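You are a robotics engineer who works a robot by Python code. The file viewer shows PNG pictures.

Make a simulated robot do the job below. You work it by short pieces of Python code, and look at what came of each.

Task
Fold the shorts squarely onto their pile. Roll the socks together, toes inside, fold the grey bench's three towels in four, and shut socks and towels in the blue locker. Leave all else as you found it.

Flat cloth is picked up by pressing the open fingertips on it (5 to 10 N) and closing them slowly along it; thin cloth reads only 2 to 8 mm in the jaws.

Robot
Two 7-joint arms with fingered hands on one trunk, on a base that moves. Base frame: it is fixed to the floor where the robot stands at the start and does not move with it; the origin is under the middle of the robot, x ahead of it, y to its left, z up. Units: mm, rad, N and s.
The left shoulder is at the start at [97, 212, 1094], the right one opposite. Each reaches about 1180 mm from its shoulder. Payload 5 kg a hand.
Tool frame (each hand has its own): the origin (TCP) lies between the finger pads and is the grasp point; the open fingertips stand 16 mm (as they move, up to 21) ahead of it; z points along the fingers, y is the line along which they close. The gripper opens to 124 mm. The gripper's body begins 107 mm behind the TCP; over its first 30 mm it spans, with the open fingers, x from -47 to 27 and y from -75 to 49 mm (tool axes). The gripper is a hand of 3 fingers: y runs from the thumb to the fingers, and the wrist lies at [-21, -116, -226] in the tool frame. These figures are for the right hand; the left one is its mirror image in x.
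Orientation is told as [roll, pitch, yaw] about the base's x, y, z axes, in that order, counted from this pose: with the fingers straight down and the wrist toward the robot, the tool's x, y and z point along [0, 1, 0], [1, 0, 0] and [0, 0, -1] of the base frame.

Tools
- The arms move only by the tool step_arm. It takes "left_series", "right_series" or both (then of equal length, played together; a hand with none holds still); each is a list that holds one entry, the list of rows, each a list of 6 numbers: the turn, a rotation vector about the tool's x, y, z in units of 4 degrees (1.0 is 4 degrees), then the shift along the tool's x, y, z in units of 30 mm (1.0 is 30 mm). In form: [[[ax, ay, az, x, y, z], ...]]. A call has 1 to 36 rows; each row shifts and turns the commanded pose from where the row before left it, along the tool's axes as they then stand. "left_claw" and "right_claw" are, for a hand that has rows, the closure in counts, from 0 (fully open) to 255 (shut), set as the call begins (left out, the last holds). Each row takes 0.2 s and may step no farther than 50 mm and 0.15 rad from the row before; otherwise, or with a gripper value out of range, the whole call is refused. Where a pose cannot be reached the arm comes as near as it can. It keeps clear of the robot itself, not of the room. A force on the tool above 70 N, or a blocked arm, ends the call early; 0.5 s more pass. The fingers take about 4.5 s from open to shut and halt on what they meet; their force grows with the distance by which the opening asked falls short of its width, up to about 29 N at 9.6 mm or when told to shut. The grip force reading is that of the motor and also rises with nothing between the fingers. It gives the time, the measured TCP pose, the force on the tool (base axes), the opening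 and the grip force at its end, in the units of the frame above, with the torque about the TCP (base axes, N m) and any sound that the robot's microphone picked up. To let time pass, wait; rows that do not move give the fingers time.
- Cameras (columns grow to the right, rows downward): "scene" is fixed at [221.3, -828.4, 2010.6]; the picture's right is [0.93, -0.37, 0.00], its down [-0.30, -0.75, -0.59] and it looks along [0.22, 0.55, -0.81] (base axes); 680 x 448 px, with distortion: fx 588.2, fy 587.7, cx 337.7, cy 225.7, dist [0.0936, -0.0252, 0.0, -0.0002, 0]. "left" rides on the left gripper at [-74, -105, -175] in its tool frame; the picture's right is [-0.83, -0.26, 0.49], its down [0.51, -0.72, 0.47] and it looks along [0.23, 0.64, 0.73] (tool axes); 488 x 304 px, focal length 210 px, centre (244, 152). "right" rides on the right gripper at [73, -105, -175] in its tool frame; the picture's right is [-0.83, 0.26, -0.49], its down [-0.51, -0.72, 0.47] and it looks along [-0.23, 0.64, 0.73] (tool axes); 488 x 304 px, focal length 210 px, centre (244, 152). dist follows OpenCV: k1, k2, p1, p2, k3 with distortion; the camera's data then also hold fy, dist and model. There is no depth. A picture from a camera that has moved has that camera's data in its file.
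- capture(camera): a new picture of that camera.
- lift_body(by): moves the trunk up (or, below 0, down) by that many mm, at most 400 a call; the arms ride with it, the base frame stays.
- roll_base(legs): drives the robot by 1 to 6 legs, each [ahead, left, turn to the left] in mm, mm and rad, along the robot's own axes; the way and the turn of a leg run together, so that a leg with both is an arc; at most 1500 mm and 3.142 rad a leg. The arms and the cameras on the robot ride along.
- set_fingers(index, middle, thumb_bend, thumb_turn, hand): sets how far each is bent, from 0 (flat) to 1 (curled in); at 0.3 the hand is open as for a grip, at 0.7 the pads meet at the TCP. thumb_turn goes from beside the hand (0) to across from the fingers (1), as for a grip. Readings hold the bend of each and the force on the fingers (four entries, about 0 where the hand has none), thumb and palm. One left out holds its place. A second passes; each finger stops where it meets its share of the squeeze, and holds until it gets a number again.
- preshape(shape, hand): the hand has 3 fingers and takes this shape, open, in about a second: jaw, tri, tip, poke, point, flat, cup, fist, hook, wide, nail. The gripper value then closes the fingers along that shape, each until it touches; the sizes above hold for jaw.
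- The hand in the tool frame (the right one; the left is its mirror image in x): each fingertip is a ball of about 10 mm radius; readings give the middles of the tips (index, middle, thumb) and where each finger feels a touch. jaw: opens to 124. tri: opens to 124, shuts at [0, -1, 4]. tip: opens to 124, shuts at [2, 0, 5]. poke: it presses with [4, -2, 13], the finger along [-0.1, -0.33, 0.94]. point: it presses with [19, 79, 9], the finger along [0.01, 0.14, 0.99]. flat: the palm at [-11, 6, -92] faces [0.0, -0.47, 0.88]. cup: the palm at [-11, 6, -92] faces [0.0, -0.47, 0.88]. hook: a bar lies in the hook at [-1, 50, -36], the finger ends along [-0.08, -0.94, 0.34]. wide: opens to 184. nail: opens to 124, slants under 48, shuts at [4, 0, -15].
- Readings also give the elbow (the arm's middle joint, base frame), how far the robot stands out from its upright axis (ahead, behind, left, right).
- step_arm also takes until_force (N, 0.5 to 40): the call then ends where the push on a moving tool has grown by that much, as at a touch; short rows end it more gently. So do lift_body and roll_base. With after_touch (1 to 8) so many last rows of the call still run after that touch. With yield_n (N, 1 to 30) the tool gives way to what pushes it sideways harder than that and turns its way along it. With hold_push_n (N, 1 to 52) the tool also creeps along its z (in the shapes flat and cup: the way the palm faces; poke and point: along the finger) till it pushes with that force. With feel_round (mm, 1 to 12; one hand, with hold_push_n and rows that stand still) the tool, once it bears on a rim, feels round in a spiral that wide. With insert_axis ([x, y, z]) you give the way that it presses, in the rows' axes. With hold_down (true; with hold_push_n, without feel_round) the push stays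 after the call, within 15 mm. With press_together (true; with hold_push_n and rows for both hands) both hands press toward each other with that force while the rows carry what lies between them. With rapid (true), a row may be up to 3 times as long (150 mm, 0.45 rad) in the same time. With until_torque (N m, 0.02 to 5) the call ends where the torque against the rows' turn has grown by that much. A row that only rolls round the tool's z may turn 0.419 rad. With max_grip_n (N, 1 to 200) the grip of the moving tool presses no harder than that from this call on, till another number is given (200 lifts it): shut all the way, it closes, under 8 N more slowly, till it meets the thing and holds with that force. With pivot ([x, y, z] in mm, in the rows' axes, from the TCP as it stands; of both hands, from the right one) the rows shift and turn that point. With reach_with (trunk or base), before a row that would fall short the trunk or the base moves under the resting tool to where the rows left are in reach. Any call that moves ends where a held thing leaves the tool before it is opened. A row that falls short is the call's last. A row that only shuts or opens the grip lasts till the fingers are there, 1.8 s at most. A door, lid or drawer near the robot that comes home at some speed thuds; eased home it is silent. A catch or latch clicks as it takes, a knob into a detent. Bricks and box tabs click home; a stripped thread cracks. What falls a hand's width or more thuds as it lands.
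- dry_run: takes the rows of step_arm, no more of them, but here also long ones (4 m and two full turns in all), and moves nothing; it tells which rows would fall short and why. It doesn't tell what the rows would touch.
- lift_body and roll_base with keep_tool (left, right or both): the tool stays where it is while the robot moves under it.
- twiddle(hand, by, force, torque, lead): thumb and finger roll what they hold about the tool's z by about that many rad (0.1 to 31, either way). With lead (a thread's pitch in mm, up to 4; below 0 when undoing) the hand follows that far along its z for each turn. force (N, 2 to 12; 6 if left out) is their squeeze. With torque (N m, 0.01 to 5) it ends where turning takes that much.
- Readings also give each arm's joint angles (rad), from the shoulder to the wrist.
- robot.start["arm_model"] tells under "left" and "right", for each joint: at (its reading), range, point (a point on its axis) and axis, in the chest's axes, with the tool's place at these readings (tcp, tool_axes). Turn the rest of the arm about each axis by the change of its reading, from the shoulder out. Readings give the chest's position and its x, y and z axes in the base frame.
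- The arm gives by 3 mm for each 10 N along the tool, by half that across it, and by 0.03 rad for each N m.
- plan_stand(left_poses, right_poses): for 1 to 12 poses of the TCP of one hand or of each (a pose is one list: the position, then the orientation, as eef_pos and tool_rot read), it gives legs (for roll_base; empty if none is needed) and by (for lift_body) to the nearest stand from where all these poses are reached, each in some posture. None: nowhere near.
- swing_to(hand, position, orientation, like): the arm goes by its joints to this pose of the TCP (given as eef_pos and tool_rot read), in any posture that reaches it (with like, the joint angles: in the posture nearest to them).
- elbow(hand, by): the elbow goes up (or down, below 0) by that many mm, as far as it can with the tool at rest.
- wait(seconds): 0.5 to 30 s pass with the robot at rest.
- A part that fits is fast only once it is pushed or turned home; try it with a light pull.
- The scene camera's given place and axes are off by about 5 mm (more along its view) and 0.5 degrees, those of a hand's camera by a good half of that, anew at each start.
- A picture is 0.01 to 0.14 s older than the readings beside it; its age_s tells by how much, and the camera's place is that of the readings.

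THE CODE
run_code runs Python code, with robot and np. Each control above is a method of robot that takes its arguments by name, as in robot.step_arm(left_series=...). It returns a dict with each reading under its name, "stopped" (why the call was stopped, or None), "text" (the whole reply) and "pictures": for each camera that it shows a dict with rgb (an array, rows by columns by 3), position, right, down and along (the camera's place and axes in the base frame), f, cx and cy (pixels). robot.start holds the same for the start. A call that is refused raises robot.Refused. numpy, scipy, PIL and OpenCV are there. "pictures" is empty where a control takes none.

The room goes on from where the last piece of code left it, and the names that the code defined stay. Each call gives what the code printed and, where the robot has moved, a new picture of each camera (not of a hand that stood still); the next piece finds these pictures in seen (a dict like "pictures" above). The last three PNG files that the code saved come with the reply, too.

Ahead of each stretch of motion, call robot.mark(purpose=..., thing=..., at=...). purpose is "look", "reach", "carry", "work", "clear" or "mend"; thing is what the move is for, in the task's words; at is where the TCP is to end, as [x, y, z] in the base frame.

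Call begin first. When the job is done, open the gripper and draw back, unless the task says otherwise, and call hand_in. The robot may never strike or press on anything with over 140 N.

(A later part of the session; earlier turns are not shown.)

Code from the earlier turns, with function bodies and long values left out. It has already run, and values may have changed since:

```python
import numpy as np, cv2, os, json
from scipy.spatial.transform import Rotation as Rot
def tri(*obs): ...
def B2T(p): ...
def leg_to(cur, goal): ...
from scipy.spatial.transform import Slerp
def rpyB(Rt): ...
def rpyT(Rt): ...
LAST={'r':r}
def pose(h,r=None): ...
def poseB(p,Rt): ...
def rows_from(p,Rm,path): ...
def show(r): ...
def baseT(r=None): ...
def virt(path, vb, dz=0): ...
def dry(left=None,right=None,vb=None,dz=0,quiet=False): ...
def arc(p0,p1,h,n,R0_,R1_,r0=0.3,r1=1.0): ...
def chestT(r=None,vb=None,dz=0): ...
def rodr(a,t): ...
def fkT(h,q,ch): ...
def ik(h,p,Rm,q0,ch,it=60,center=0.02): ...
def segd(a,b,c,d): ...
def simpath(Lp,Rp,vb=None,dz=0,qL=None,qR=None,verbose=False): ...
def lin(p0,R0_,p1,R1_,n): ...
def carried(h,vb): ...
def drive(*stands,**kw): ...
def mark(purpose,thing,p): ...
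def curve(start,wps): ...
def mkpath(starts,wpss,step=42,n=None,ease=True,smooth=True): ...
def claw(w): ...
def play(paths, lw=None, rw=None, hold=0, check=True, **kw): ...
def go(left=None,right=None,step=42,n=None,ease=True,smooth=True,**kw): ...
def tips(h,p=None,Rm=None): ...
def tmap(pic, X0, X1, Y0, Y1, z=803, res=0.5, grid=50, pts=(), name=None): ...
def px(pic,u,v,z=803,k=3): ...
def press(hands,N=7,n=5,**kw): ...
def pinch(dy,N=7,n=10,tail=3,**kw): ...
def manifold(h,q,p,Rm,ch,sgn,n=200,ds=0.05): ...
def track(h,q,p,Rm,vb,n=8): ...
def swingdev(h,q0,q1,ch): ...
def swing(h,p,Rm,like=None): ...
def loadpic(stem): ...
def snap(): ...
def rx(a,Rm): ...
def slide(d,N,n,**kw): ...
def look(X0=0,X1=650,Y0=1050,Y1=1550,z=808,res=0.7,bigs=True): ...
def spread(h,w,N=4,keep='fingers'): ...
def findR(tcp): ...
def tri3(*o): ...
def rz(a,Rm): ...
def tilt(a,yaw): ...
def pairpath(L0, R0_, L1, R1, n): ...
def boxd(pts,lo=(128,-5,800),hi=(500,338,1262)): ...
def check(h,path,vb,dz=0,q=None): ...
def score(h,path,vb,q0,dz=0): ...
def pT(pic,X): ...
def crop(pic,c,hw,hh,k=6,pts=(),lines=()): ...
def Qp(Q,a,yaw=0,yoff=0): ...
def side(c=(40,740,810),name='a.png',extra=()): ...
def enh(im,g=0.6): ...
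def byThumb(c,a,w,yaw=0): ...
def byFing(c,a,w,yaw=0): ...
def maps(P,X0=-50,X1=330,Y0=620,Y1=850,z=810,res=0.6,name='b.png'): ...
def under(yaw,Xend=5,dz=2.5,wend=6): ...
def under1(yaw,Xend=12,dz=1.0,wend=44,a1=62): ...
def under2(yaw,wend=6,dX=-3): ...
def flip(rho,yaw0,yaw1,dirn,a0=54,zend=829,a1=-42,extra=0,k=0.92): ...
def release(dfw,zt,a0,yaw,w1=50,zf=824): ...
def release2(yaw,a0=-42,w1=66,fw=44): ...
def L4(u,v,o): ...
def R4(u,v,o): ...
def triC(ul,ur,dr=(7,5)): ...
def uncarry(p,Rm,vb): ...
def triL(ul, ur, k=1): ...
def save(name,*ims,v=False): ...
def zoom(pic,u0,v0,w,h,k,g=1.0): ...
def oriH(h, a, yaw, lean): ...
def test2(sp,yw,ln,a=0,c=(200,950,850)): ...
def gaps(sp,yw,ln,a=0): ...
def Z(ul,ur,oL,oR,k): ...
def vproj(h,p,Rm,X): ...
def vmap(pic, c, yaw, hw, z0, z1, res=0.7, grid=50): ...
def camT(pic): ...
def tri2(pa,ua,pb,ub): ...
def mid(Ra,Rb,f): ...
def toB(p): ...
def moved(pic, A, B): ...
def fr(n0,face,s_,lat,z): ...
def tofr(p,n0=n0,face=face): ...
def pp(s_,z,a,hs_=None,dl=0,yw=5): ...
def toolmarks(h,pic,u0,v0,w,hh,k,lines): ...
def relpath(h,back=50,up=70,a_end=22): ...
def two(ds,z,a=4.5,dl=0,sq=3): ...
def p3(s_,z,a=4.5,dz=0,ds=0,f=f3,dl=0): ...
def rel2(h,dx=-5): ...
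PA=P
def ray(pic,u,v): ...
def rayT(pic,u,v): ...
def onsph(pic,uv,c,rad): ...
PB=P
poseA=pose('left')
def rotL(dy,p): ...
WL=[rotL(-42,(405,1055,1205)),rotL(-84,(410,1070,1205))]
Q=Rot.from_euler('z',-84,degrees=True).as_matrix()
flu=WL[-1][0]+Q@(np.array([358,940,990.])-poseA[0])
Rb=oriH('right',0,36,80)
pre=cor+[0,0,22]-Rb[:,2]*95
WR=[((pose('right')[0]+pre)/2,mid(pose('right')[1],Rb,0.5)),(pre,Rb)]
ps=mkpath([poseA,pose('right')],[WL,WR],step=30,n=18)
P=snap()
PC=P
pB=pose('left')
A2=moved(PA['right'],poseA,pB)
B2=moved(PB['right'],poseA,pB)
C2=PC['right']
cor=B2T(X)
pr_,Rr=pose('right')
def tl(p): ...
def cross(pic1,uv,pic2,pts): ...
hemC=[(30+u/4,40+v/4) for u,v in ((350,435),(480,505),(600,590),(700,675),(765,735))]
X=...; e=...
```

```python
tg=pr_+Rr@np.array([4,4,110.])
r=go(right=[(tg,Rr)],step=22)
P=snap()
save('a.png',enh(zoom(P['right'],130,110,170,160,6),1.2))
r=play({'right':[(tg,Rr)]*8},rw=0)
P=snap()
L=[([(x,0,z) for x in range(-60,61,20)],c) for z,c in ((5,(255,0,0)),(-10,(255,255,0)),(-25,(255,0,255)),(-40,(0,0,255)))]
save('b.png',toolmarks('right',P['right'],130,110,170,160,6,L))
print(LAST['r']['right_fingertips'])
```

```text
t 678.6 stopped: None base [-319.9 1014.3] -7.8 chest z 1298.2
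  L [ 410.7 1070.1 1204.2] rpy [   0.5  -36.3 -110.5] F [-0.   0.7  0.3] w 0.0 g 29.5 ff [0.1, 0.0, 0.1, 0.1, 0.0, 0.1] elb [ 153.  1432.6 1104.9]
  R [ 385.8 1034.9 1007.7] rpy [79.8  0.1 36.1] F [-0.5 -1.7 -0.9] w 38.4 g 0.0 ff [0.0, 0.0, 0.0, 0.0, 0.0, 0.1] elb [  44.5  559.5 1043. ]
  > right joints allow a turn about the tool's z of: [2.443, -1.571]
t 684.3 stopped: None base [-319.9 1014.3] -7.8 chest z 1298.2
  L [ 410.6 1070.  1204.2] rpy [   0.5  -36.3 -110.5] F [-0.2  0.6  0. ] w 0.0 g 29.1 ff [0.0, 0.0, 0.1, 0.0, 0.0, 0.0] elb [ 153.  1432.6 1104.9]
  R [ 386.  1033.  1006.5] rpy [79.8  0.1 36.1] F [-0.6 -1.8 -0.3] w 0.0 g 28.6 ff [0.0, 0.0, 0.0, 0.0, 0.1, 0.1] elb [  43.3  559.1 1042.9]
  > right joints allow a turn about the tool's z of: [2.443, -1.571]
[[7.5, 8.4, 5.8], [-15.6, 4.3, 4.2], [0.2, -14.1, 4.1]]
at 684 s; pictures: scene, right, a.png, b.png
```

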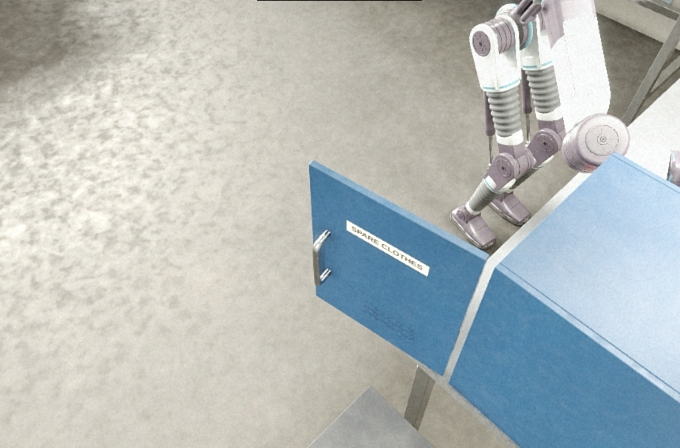

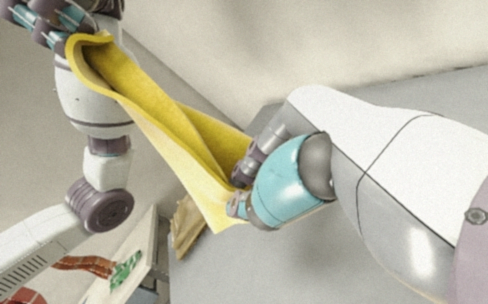

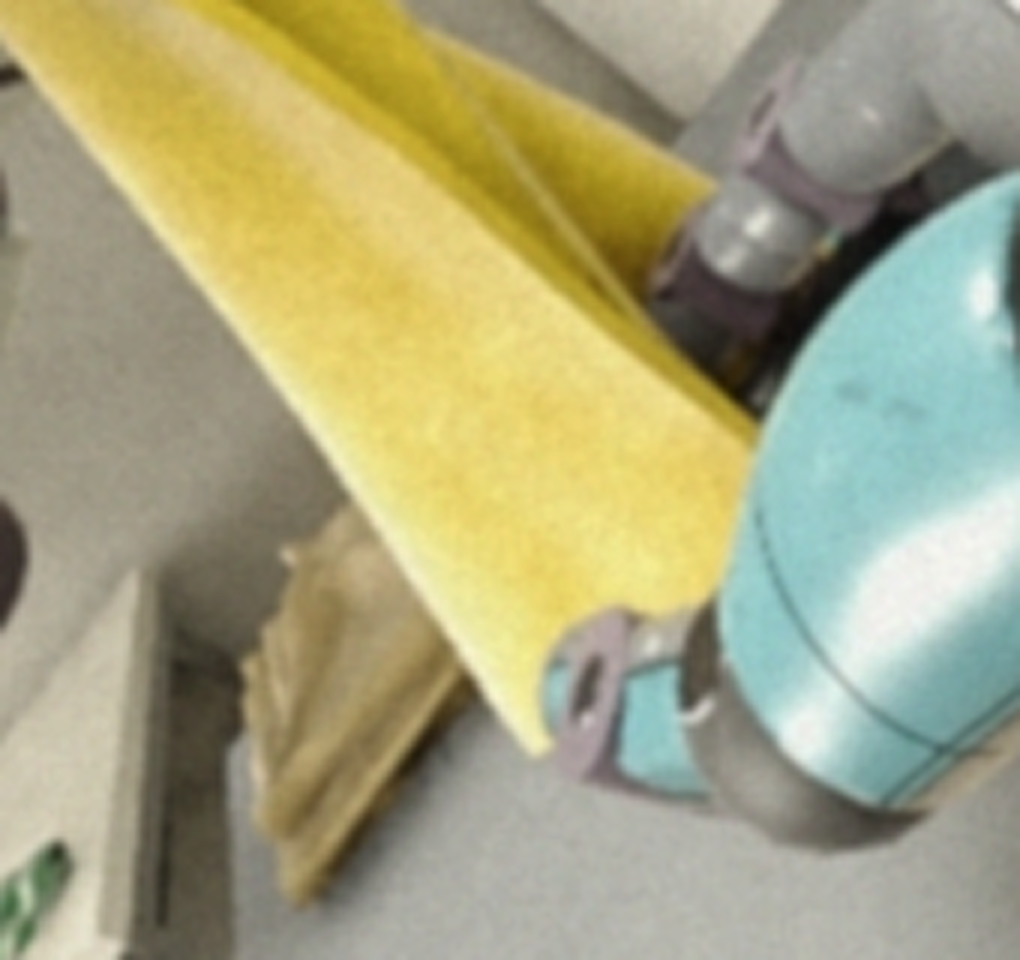

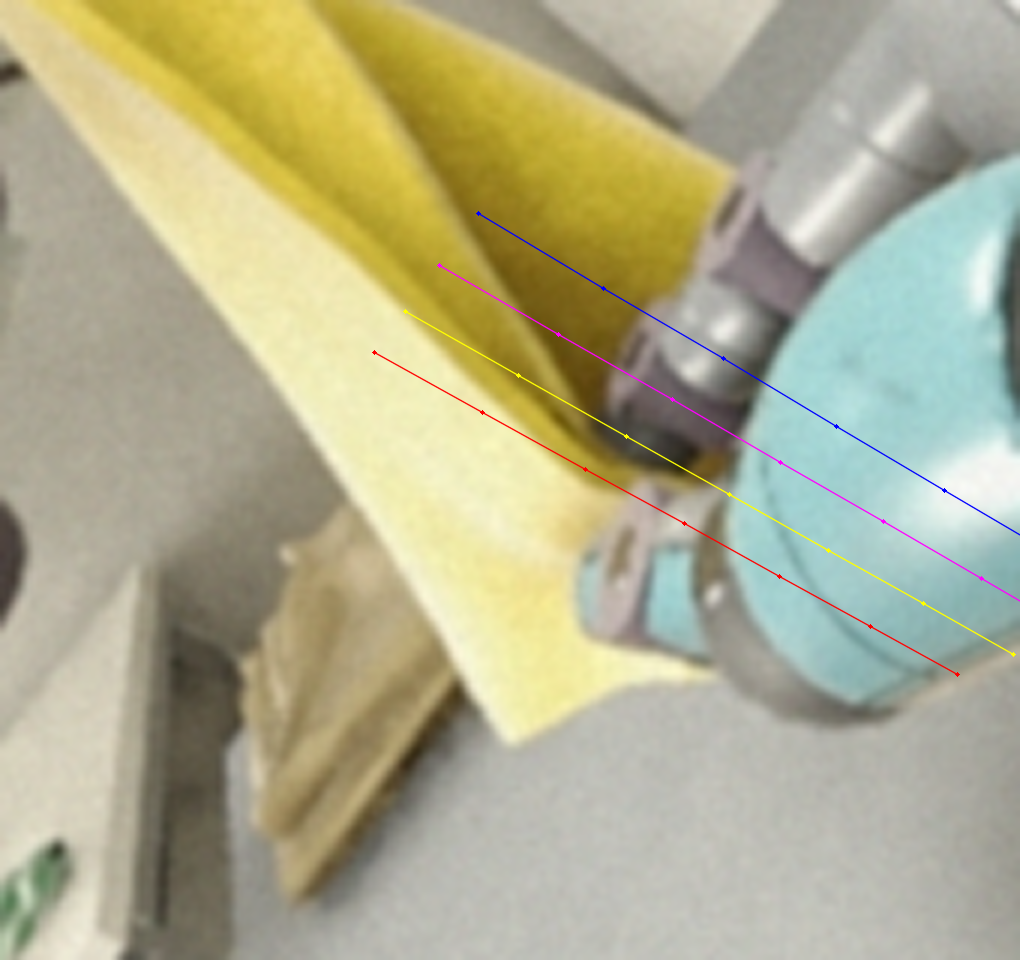

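```python
HS=np.array([[0,0,2,22],[12,38,-22,14],[-16,38,-22,14],[12,56,-45,15],[-16,56,-45,15],[14,45,-95,16],[-22,45,-95,16],[-10,5,-120,38],[-10,-40,-145,38],[3,-35,-40,18],[5,-55,-80,28],[-18,-85,-190,48],[-21,-116,-226,55],[73,-105,-175,22],[78,-117,-189,22]],float)
def hgap(A,B):
    a=A[0]+(HS[:,:3]*[-1,1,1])@A[1].T;b=B[0]+HS[:,:3]@B[1].T
    D=np.linalg.norm(a[:,None]-b[None],axis=2)-HS[:,3][:,None]-HS[:,3][None]
    i=np.unravel_index(D.argmin(),D.shape);return round(D.min()),int(i[0]),int(i[1])
def spread(L1,R1,n,Lm=None,Rm_=None,dip=8,cm=None):
    L0,R0=pose('left'),pose('right');c0=(L0[0]+R0[0])/2;c1=(np.array(L1[0])+R1[0])/2
    d0=L0[0]-R0[0];d1=np.array(L1[0],float)-R1[0];l0,l1=np.linalg.norm(d0),np.linalg.norm(d1)
    ax=np.cross(d0,d1);ang=np.arccos(d0@d1/l0/l1);ax/=np.linalg.norm(ax)
    def sl(A,M,B): return Slerp([0,1],Rot.from_matrix([A,B])) if M is None else Slerp([0,M[0],1],Rot.from_matrix([A,M[1],B]))
    sL,sR=sl(L0[1],Lm,L1[1]),sl(R0[1],Rm_,R1[1])
    w=np.minimum(np.minimum(np.arange(1,n+1),np.arange(n,0,-1)),2.5);U=np.cumsum(w)/w.sum();U[-1]=1
    out=([],[])
    for u in U:
        d=Rot.from_rotvec(ax*ang*u).apply(d0/l0)*(l0+(l1-l0)*u-dip*np.sin(np.pi*u));c=c0+(c1-c0)*u
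        if cm is not None:c=c+np.array(cm)*np.sin(np.pi*u)
        out[0].append((c+d/2,sL(u).as_matrix()));out[1].append((c-d/2,sR(u).as_matrix()))
    return out
HY=(400,1010);fY=0.
def pY(s_,z,a=5,dz=0,ds=0,hs_=101,dl=0,yw=10,f=None):
    f=fY if f is None else f
    return ((fr(HY,f,s_-ds/2,hs_+dl,z-dz/2),oriH('left',a,f-yw,3)),(fr(HY,f,s_+ds/2,-hs_+dl,z+dz/2),oriH('right',a,f+yw,3)))
E=pY(-20,1090,a=8,dz=20)
ps=spread(E[0],E[1],20,Rm_=(0.5,oriH('right',18,25,42)))
print([hgap(a,b) for a,b in zip(*ps)])
check('left',ps[0][::3]+[ps[0][-1]],baseT(),q=LAST['r']['left_joint angles']);check('right',ps[1][::3]+[ps[1][-1]],baseT(),q=LAST['r']['right_joint angles']); dry(left=ps[0],right=ps[1])
```

```text
[(146, 0, 1), (144, 0, 1), (141, 0, 1), (139, 0, 1), (138, 0, 1), (137, 0, 1), (137, 0, 1), (137, 0, 1), (138, 0, 1), (139, 0, 1), (140, 0, 1), (140, 1, 3), (138, 1, 3), (137, 1, 3), (137, 1, 1), (136, 3, 3), (136, 3, 3), (113, 14, 14), (86, 14, 14), (73, 14, 14)]
   l [ 410.2 1072.3 1203. ] [1.38, 0.64, -0.49, 1.45, 2.16, -1.58, -0.99] err 0 0.0 elb [ 147.4 1439.  1102.8] locker 944
   l [ 406.5 1086.7 1191.7] [1.29, 0.74, -0.45, 1.62, 2.03, -1.39, -0.78] err 0 0.0 elb [ 112.  1482.2 1091.1] locker 950
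   l [ 402.1 1099.4 1175.4] [1.22, 0.85, -0.44, 1.79, 1.85, -1.21, -0.51] err 0 0.0 elb [  74.9 1525.7 1093. ] locker 950
   l [ 397.2 1108.6 1155.7] [1.19, 0.96, -0.5, 1.94, 1.6, -1.06, -0.16] err 0 0.0 elb [  45.3 1563.6 1112.9] locker 950
   l [ 391.9 1114.1 1133.1] [1.22, 1.03, -0.61, 2.07, 1.29, -1.03, 0.27] err 0 0.0 elb [  32.8 1583.1 1134.3] locker 934
   l [ 386.3 1115.3 1108.3] [1.28, 1.03, -0.73, 2.17, 0.98, -1.18, 0.68] err 0 0.0 elb [  42.7 1579.6 1143.5] locker 890
   l [ 380.8 1111.9 1083.6] [1.39, 0.99, -0.9, 2.21, 0.79, -1.4, 1.0] err 0 0.0 elb [  70.1 1561.6 1154.7] locker 838
   l [ 380. 1111. 1080.] [1.47, 1.0, -1.0, 2.21, 0.78, -1.4, 1.07] err 0 0.0 elb [  76.  1563.4 1173.7] locker 830
   r [ 385.7 1029.  1007.1] [1.18, 0.4, -0.82, 1.37, 2.09, -1.07, 0.14] err 0 0.0 elb [ 20.4 590.7 990.1] locker 275
   r [ 383.7 1001.8 1013.7] [1.14, 0.49, -0.76, 1.57, 1.83, -0.96, 0.27] err 0 0.0 elb [ -8.3 553.3 989.6] locker 254
   r [ 382.2  975.7 1025. ] [1.15, 0.6, -0.8, 1.76, 1.55, -0.82, 0.45] err 0 0.0 elb [ -30.   507.5 1011.1] locker 229
   r [ 381.1  952.9 1039.7] [1.17, 0.7, -0.84, 1.93, 1.17, -0.76, 0.72] err 0 0.0 elb [ -45.   473.6 1035.8] locker 216
   r [ 380.4  933.9 1057.2] [1.29, 0.71, -0.9, 2.0, 0.99, -0.97, 0.85] err 0 0.0 elb [ -22.3  464.2 1073.7] locker 196
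   r [ 380.1  919.1 1077.1] [1.45, 0.71, -1.0, 2.04, 0.88, -1.18, 0.93] err 0 0.0 elb [   8.5  464.  1119.3] locker 174
   r [ 380.   909.9 1097.1] [1.63, 0.68, -1.15, 2.06, 0.83, -1.35, 0.99] err 0 0.0 elb [  41.6  471.2 1175.9] locker 159
   r [ 380.  909. 1100.] [1.69, 0.69, -1.22, 2.06, 0.83, -1.35, 1.02] err 0 0.0 elb [  46.4  468.6 1200.1] locker 154
every row is in reach
at 684 s; pictures: scene
```

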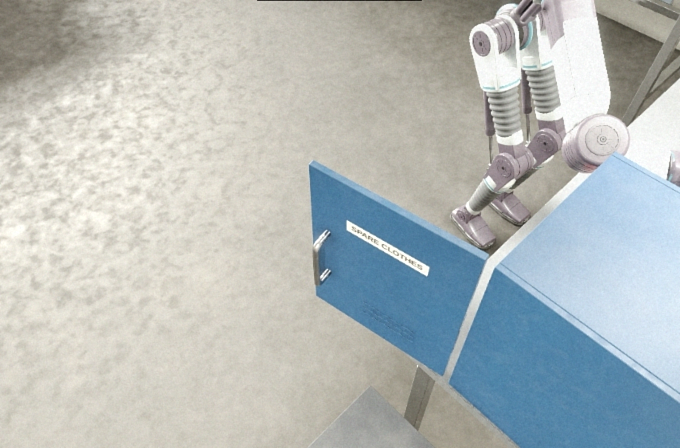

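```python
E=pY(-20,1092,a=8,dz=20,yw=8)
ps=spread(E[0],E[1],20,Rm_=(0.5,oriH('right',18,25,42)))
print(min(hgap(a,b)[0] for a,b in zip(*ps)))
mark('work','yellow towel',ps[0][-1][0])
r=play({'left':ps[0],'right':ps[1]})
P=snap()
save('a.png',zoom(P['left'],180,50,308,254,3),zoom(P['right'],0,50,308,254,3))
```

```text
63
t 688.8 stopped: None base [-319.9 1014.3] -7.8 chest z 1298.8
  L [ 378.6 1110.6 1082.7] rpy [-3.1 -7.8 -7.7] F [0.8 0.3 0. ] w 0.0 g 3.0 ff [0.1, 0.1, 0.1, 0.1, 0.1, 0.0] elb [  76.4 1535.7 1113.1]
  R [ 380.6  909.3 1101.7] rpy [ 3.3 -7.9  7.7] F [ 0.4  0.4 -1.2] w 0.0 g 28.9 ff [0.0, 0.0, 0.0, 0.1, 0.0, 0.0] elb [  47.7  457.4 1292.9]
  > left joints allow a turn about the tool's z of: [4.014, -1.745]
  > right joints allow a turn about the tool's z of: [1.92, -3.84]
at 690 s; pictures: scene, right, left, a.png
```

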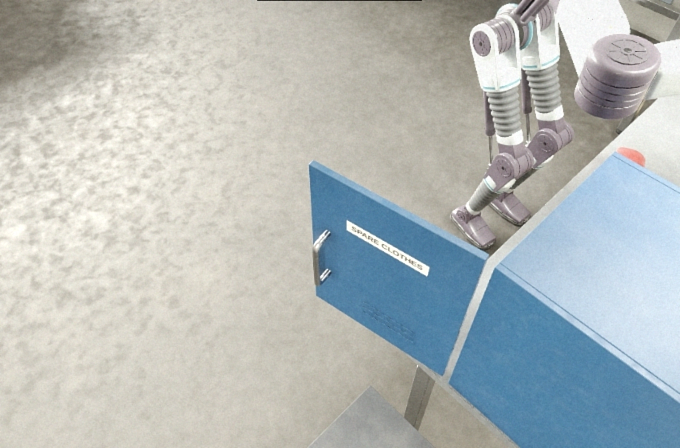

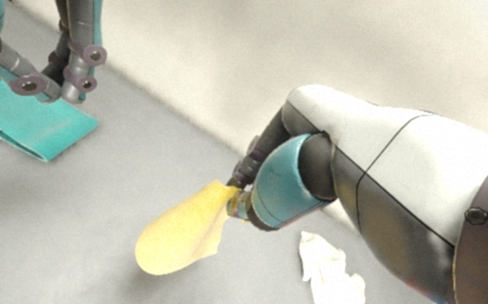

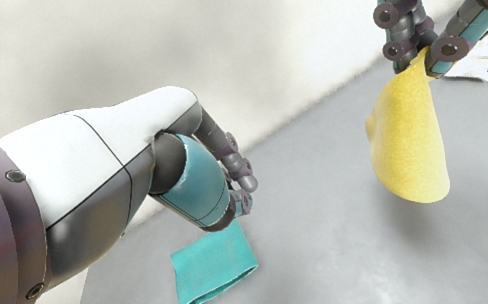

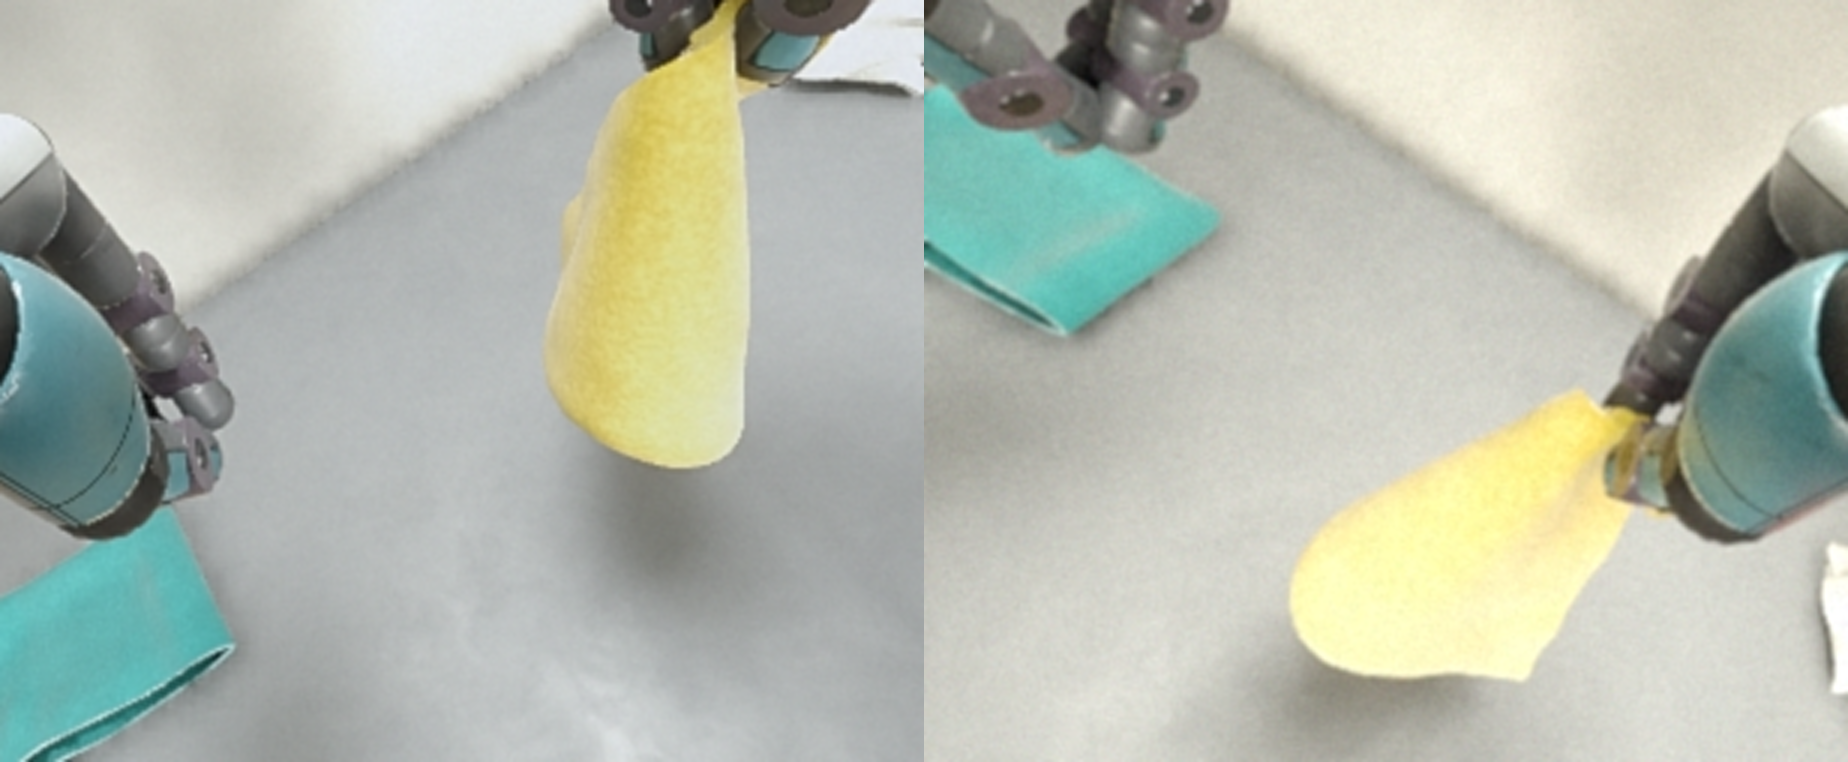

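```python
mark('mend','yellow towel',(400,1060,1000))
WL=[((340,1200,1060),oriH('left',22,-20,10)),((310,1260,1030),oriH('left',35,-30,10))]
WR=[((390,930,1160),oriH('right',10,25,3)),((405,960,1210),oriH('right',12,45,3))]
ps=mkpath([pose('left'),pose('right')],[WL,WR],step=26)
print(len(ps[0]),min(hgap(a,b)[0] for a,b in zip(*ps)))
check('left',[ps[0][-1]],baseT(),q=LAST['r']['left_joint angles']);check('right',[ps[1][-1]],baseT(),q=LAST['r']['right_joint angles'])
r=play({'left':ps[0],'right':ps[1]},lw=40,hold=3)
P=snap();PA=P;poseA=pose('right')
save('a.png',enh(zoom(P['left'],188,0,300,304,3),1.2),enh(zoom(P['right'],0,0,300,304,3),1.2))
```

```text
10 84
   l [ 310. 1260. 1030.] [1.02, 1.66, -1.07, 2.3, -0.45, -0.26, 2.04] err 0 0.0 elb [-160.8 1689.9 1311.3] locker 950
   r [ 405.  960. 1210.] [1.97, 0.67, -1.35, 1.83, 1.46, -0.95, 0.31] err 0 0.0 elb [  62.6  473.6 1305.3] locker 157
t 693.8 stopped: None base [-319.9 1014.3] -7.8 chest z 1297.1
  L [ 309.8 1260.2 1029.6] rpy [-12.  -34.3 -22.7] F [ 0.3  0.5 -0.1] w 40.2 g 0.2 ff [0.0, 0.1, 0.0, 0.1, 0.0, 0.0] elb [-157.7 1688.9 1320. ]
  R [ 405.2  960.4 1210.4] rpy [  2.8 -12.   44.1] F [-0.1  0.2 -1. ] w 0.0 g 28.8 ff [0.0, 0.1, 0.0, 0.1, 0.1, 0.0] elb [  59.   471.3 1328.2]
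  > left joints allow a turn about the tool's z of: [0.175, -2.443]
  > right joints allow a turn about the tool's z of: [2.793, -3.142]
at 695 s; pictures: scene, right, left, a.png
```

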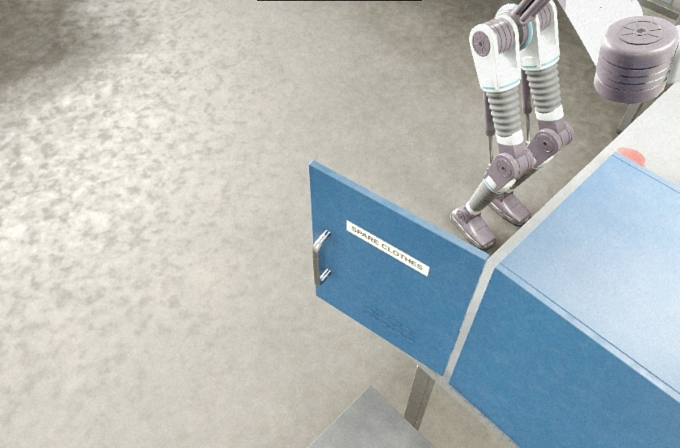

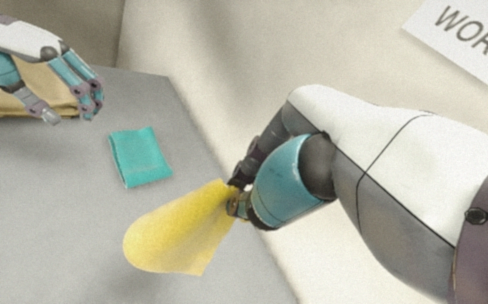

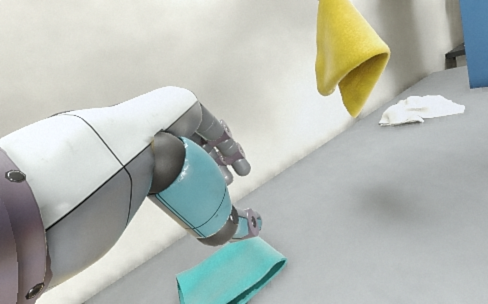

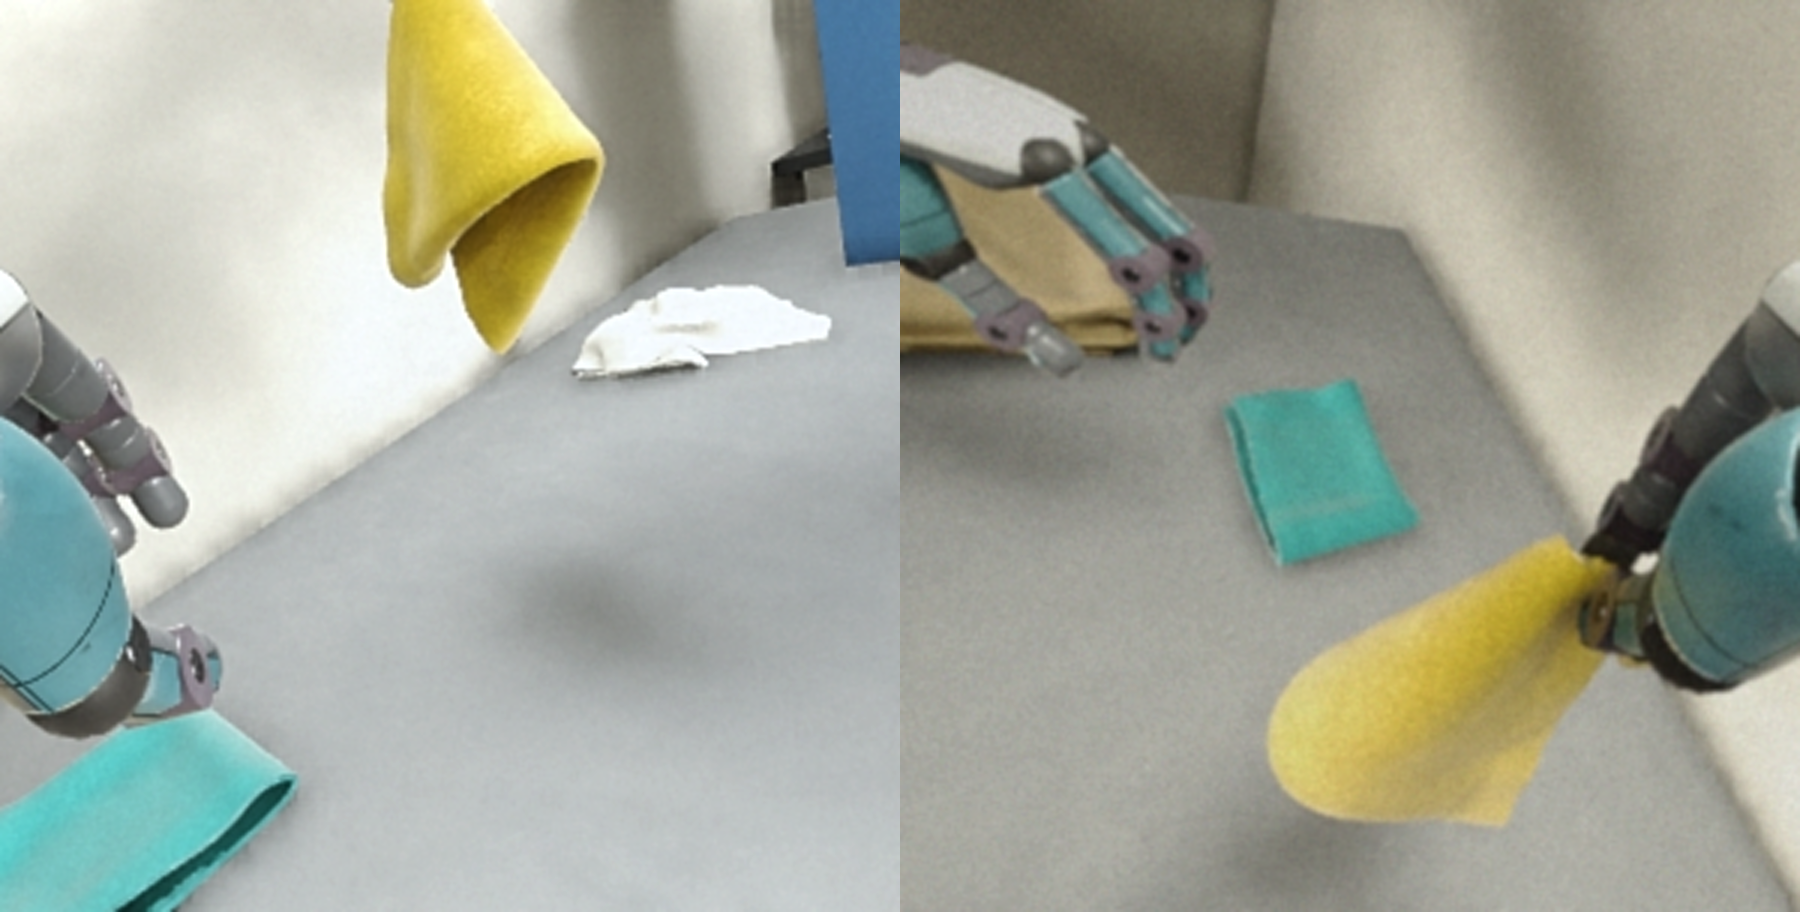

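```python
c=pose('right')[0]
print(camT(P['left']))
for uv,rad in (((188+410/3,285/3),235),((188+602/3,160/3),255),((188+502/3,352/3),330)): print(uv,onsph(P['left'],uv,c,rad))
print(tri2(P['left'],(188+502/3,352/3),P['right'],(605/3,825/3)))
print(tri2(P['left'],(188+602/3,160/3),P['right'],(385/3,790/3)))
save('a.png',enh(zoom(P['left'],300,0,110,125,8),0.9))
```

```text
[ 118.9 1301.7 1125.3]
(324.66666666666663, 95.0) (array([ 302., 1128., 1082.]), array([ 539.,  904., 1026.]))
(388.66666666666663, 53.333333333333336) (array([ 236., 1117., 1102.]), array([ 459.,  763., 1058.]))
(355.33333333333337, 117.33333333333333) (array([ 213., 1195., 1081.]), array([531., 835., 932.]))
(array([444.5, 930.6, 971.1]), [1.8, 1.8])
(array([ 321.8,  974.6, 1083.7]), [3.4, 3.4])
at 695 s; pictures: a.png
```

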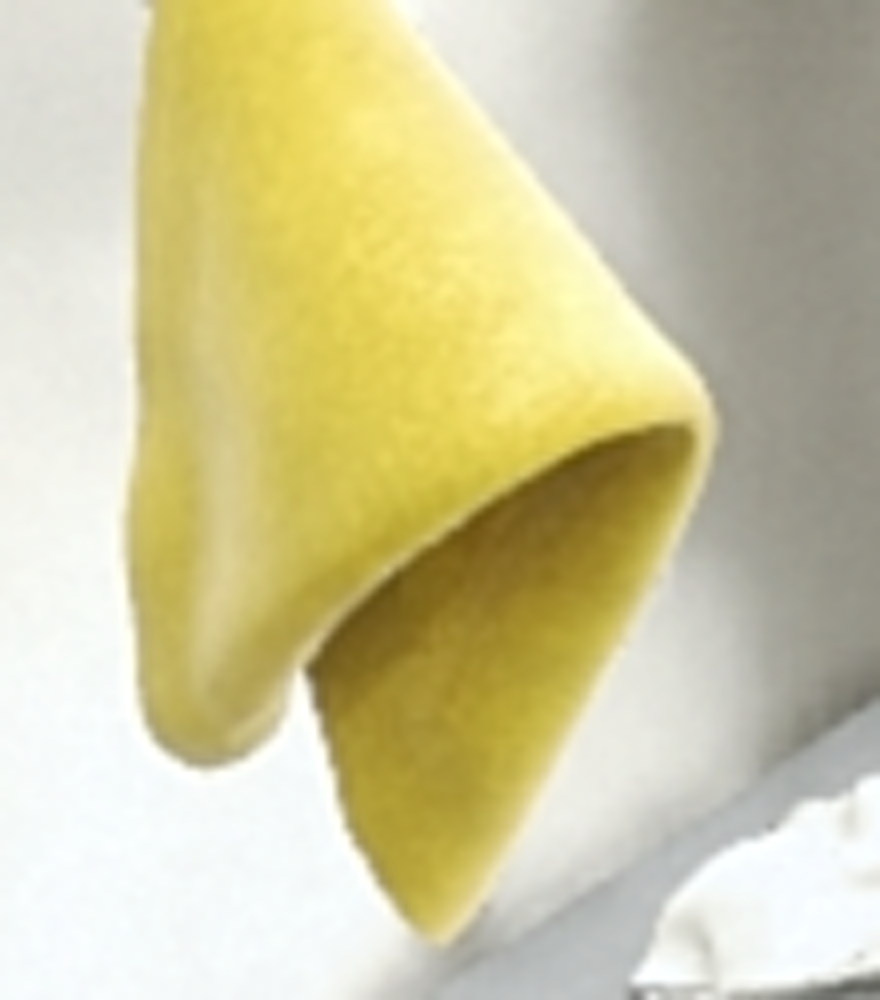

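```python
WL=[((345,1215,1030),oriH('left',15,-25,45)),((400,1150,1040),oriH('left',0,-30,78))]
WR=[((408,965,1210),oriH('right',12,72,3)),((410,970,1210),oriH('right',12,100,3))]
ps=mkpath([pose('left'),pose('right')],[WL,WR],step=26,n=14)
print(len(ps[0]),min(hgap(a,b)[0] for a,b in zip(*ps)))
check('left',ps[0][::3]+[ps[0][-1]],baseT(),q=LAST['r']['left_joint angles']);check('right',ps[1][::4]+[ps[1][-1]],baseT(),q=LAST['r']['right_joint angles']); dry(left=ps[0],right=ps[1])
```

```text
14 199
   l [ 311.4 1257.9 1029.6] [0.92, 1.66, -0.96, 2.29, -0.37, -0.24, 2.02] err 0 0.0 elb [-157.3 1688.9 1312.7] locker 950
   l [ 325.3 1239.6 1029.7] [0.1, 1.67, -0.11, 2.18, 0.58, -0.05, 1.4] err 0 0.0 elb [-121.6 1681.2 1321.9] locker 950
   l [ 344.4 1215.7 1030. ] [-0.27, 1.95, 0.13, 2.04, 0.82, 0.25, 1.57] err 0 0.0 elb [ -35.  1635.9 1409. ] locker 950
   l [ 368.3 1186.9 1033. ] [-0.52, 2.16, 0.21, 1.81, 0.82, 0.67, 1.85] err 0 0.0 elb [  54.3 1573.3 1429.3] locker 950
   l [ 395.8 1154.9 1039. ] [-0.75, 2.28, 0.35, 1.58, 0.8, 1.0, 2.09] err 0 0.0 elb [ 119.1 1524.3 1392.9] locker 950
   l [ 400. 1150. 1040.] [-0.78, 2.3, 0.38, 1.55, 0.8, 1.04, 2.13] err 0 0.0 elb [ 126.8 1518.  1384.7] locker 950
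   r [ 405.4  960.6 1210.4] [1.96, 0.67, -1.32, 1.83, 1.47, -0.97, 0.27] err 0 0.0 elb [  65.2  475.6 1297.1] locker 155
   r [ 407.2  963.4 1210.1] [1.86, 0.61, -1.18, 1.69, 1.71, -1.07, -0.17] err 0 0.0 elb [  81.4  496.  1260.1] locker 165
   r [ 408.7  966.5 1210. ] [1.79, 0.51, -1.06, 1.53, 1.89, -1.28, -0.55] err 0 0.0 elb [ 106.6  534.7 1233.2] locker 198
   r [ 409.9  969.7 1210. ] [1.79, 0.4, -1.02, 1.35, 2.01, -1.5, -0.85] err 0 0.0 elb [ 132.   578.3 1232.4] locker 240
   r [ 410.  970. 1210.] [1.8, 0.39, -1.02, 1.33, 2.02, -1.53, -0.88] err 0 0.0 elb [ 134.7  583.6 1232.6] locker 246
every row is in reach
at 697 s; pictures: scene
```

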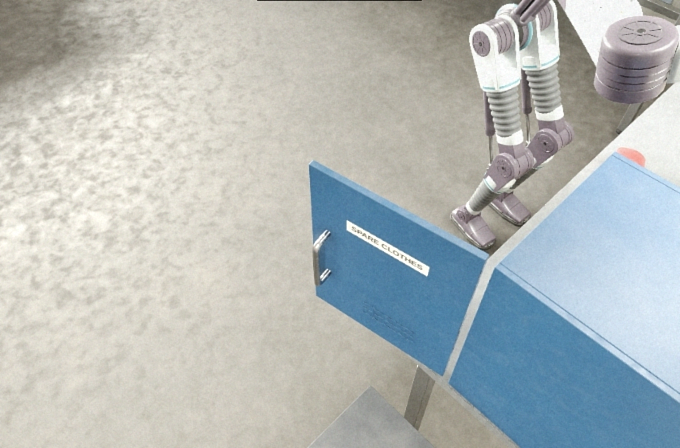

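```python
WL=[((350,1205,1035),oriH('left',5,-28,22)),((400,1150,1040),oriH('left',0,-30,78))]
ps=mkpath([pose('left'),pose('right')],[WL,WR],step=26,n=16)
print(len(ps[0]),min(hgap(a,b)[0] for a,b in zip(*ps)))
check('left',ps[0][::2]+[ps[0][-1]],baseT(),q=LAST['r']['left_joint angles']); print(LAST['r']['left_joint angles'])
```

```text
16 199
   l [ 313.2 1255.3 1030.1] [0.82, 1.66, -0.84, 2.3, -0.22, -0.25, 1.86] err 0 0.0 elb [-152.5 1688.1 1313.7] locker 950
   l [ 328.1 1234.1 1032.2] [0.34, 1.43, -0.13, 2.23, 1.08, -0.47, 0.62] err 0 0.0 elb [-137.  1680.3 1218. ] locker 950
   l [ 343.2 1213.5 1034.2] [0.76, 1.27, -0.38, 2.13, 1.34, -0.83, 0.44] err 0 0.0 elb [ -84.7 1652.  1156. ] locker 950
   l [ 356.4 1197.2 1035.7] [0.89, 1.16, -0.44, 2.01, 1.51, -0.98, 0.37] err 0 0.0 elb [ -49.8 1627.6 1125.6] locker 950
   l [ 368.7 1182.6 1037.1] [0.87, 1.08, -0.4, 1.89, 1.7, -1.01, 0.29] err 0 0.0 elb [ -37.7 1607.1 1092.7] locker 950
   l [ 380.1 1169.5 1038.3] [0.84, 0.96, -0.33, 1.77, 1.84, -1.08, 0.25] err 0 0.0 elb [ -26.6 1575.2 1048.2] locker 950
   l [ 390.3 1158.6 1039.3] [0.82, 0.82, -0.23, 1.66, 1.92, -1.18, 0.24] err 0 0.0 elb [ -17.5 1531.9 1000.3] locker 950
   l [ 398.4 1151.3 1039.9] [0.8, 0.68, -0.14, 1.57, 1.97, -1.27, 0.26] err 0 0.0 elb [ -11.3 1485.7  960.9] locker 950
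   l [ 400. 1150. 1040.] [0.8, 0.63, -0.09, 1.55, 1.95, -1.32, 0.27] err 0 0.0 elb [  -9.8 1466.5  947. ] locker 950
[0.841, 1.677, -0.897, 2.307, -0.48, -0.276, 2.093]
at 697 s; pictures: none, as the robot has not moved
```

```python
r=play({'left':ps[0],'right':ps[1]},hold=2)
P=snap();PB=P;poseB=pose('right')
save('a.png',enh(zoom(P['left'],188,40,300,264,4),1.0))
save('b.png',enh(zoom(P['right'],60,100,250,204,4),1.0))
```

```text
t 700.8 stopped: None base [-320.  1014.4] -7.8 chest z 1298.2
  L [ 398.5 1149.9 1040.1] rpy [-77.9   0.2 -30.3] F [-0.5  1.2  1.5] w 40.2 g 0.0 ff [0.0, 0.1, 0.0, 0.0, 0.0, 0.0] elb [  -8.4 1521.   996.2]
  R [ 409.7  970.1 1210. ] rpy [  3.5 -12.   99.4] F [-0.3 -0.2 -0.8] w 0.0 g 29.1 ff [0.0, 0.0, 0.0, 0.1, 0.0, 0.0] elb [ 128.6  566.8 1277.1]
  > left joints allow a turn about the tool's z of: [1.571, -2.618]
  > right joints allow a turn about the tool's z of: [4.363, -1.745]
at 702 s; pictures: scene, right, left, a.png, b.png
```

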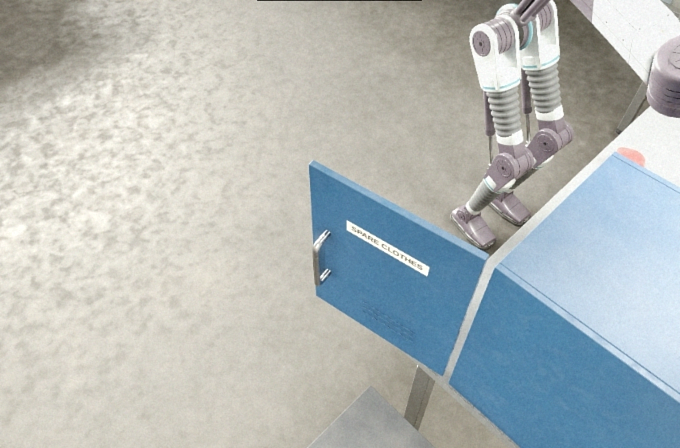

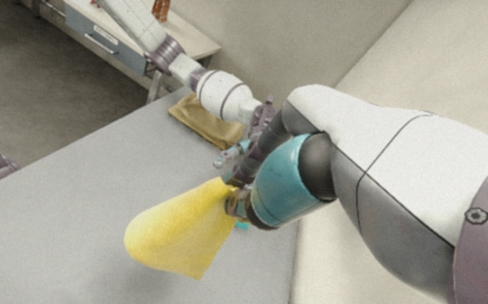

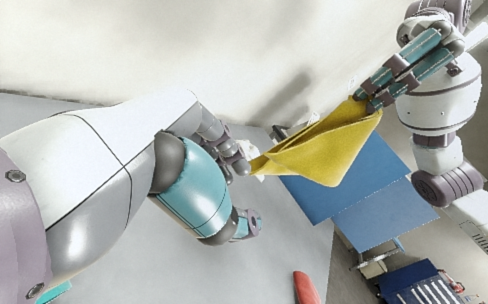

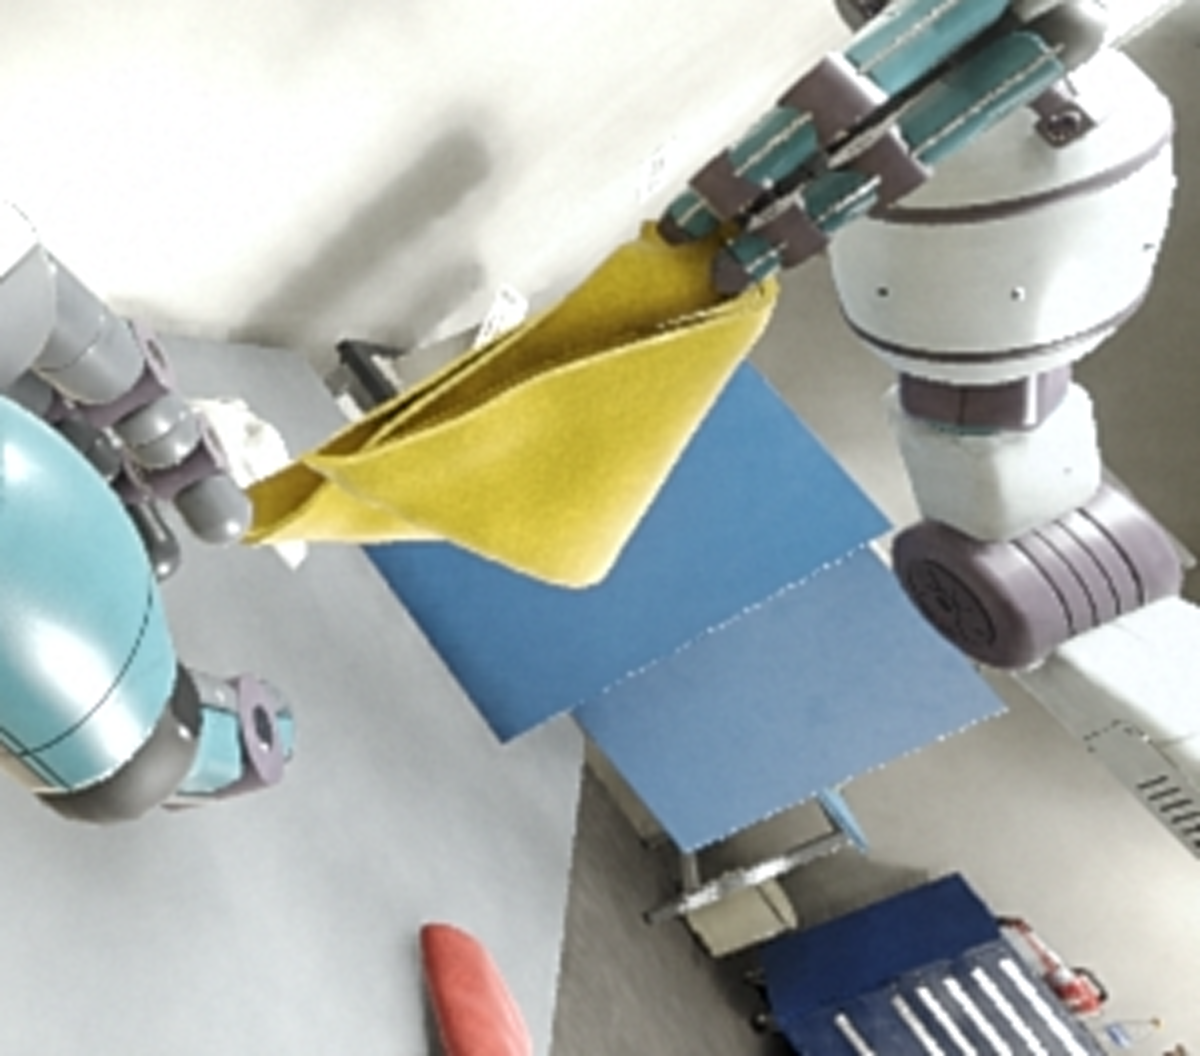

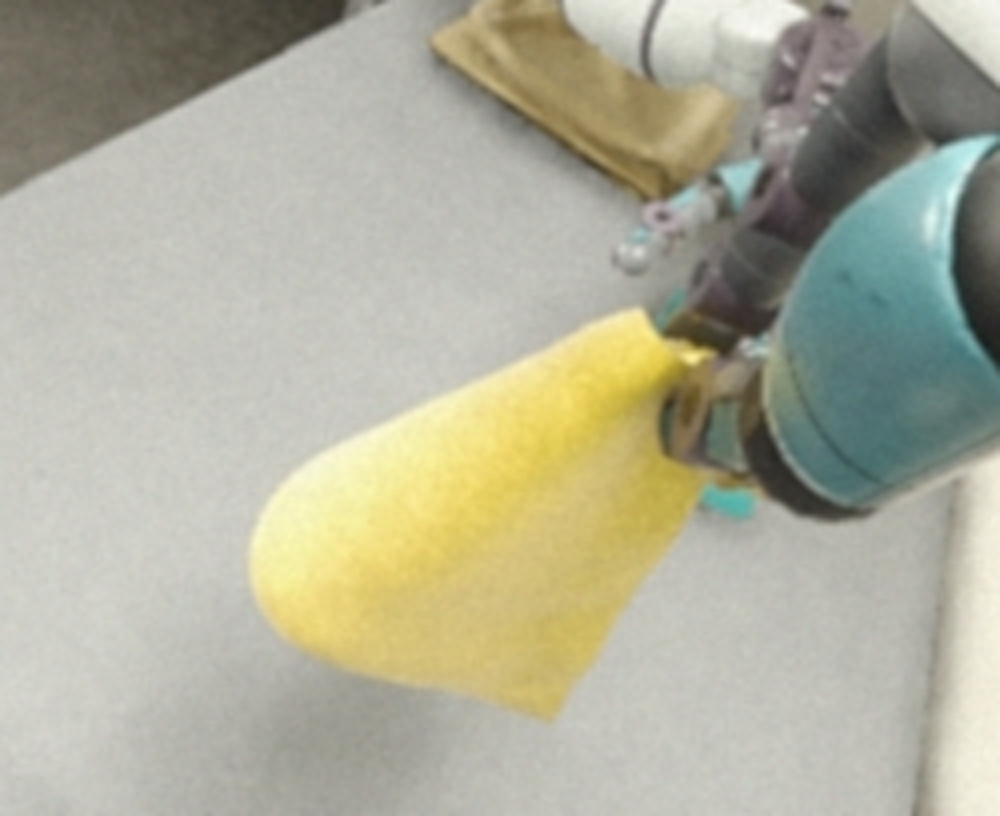

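```python
save('a.png',enh(zoom(P['left'],240,85,155,110,11),0.8))
```

```text
at 702 s; pictures: a.png
```

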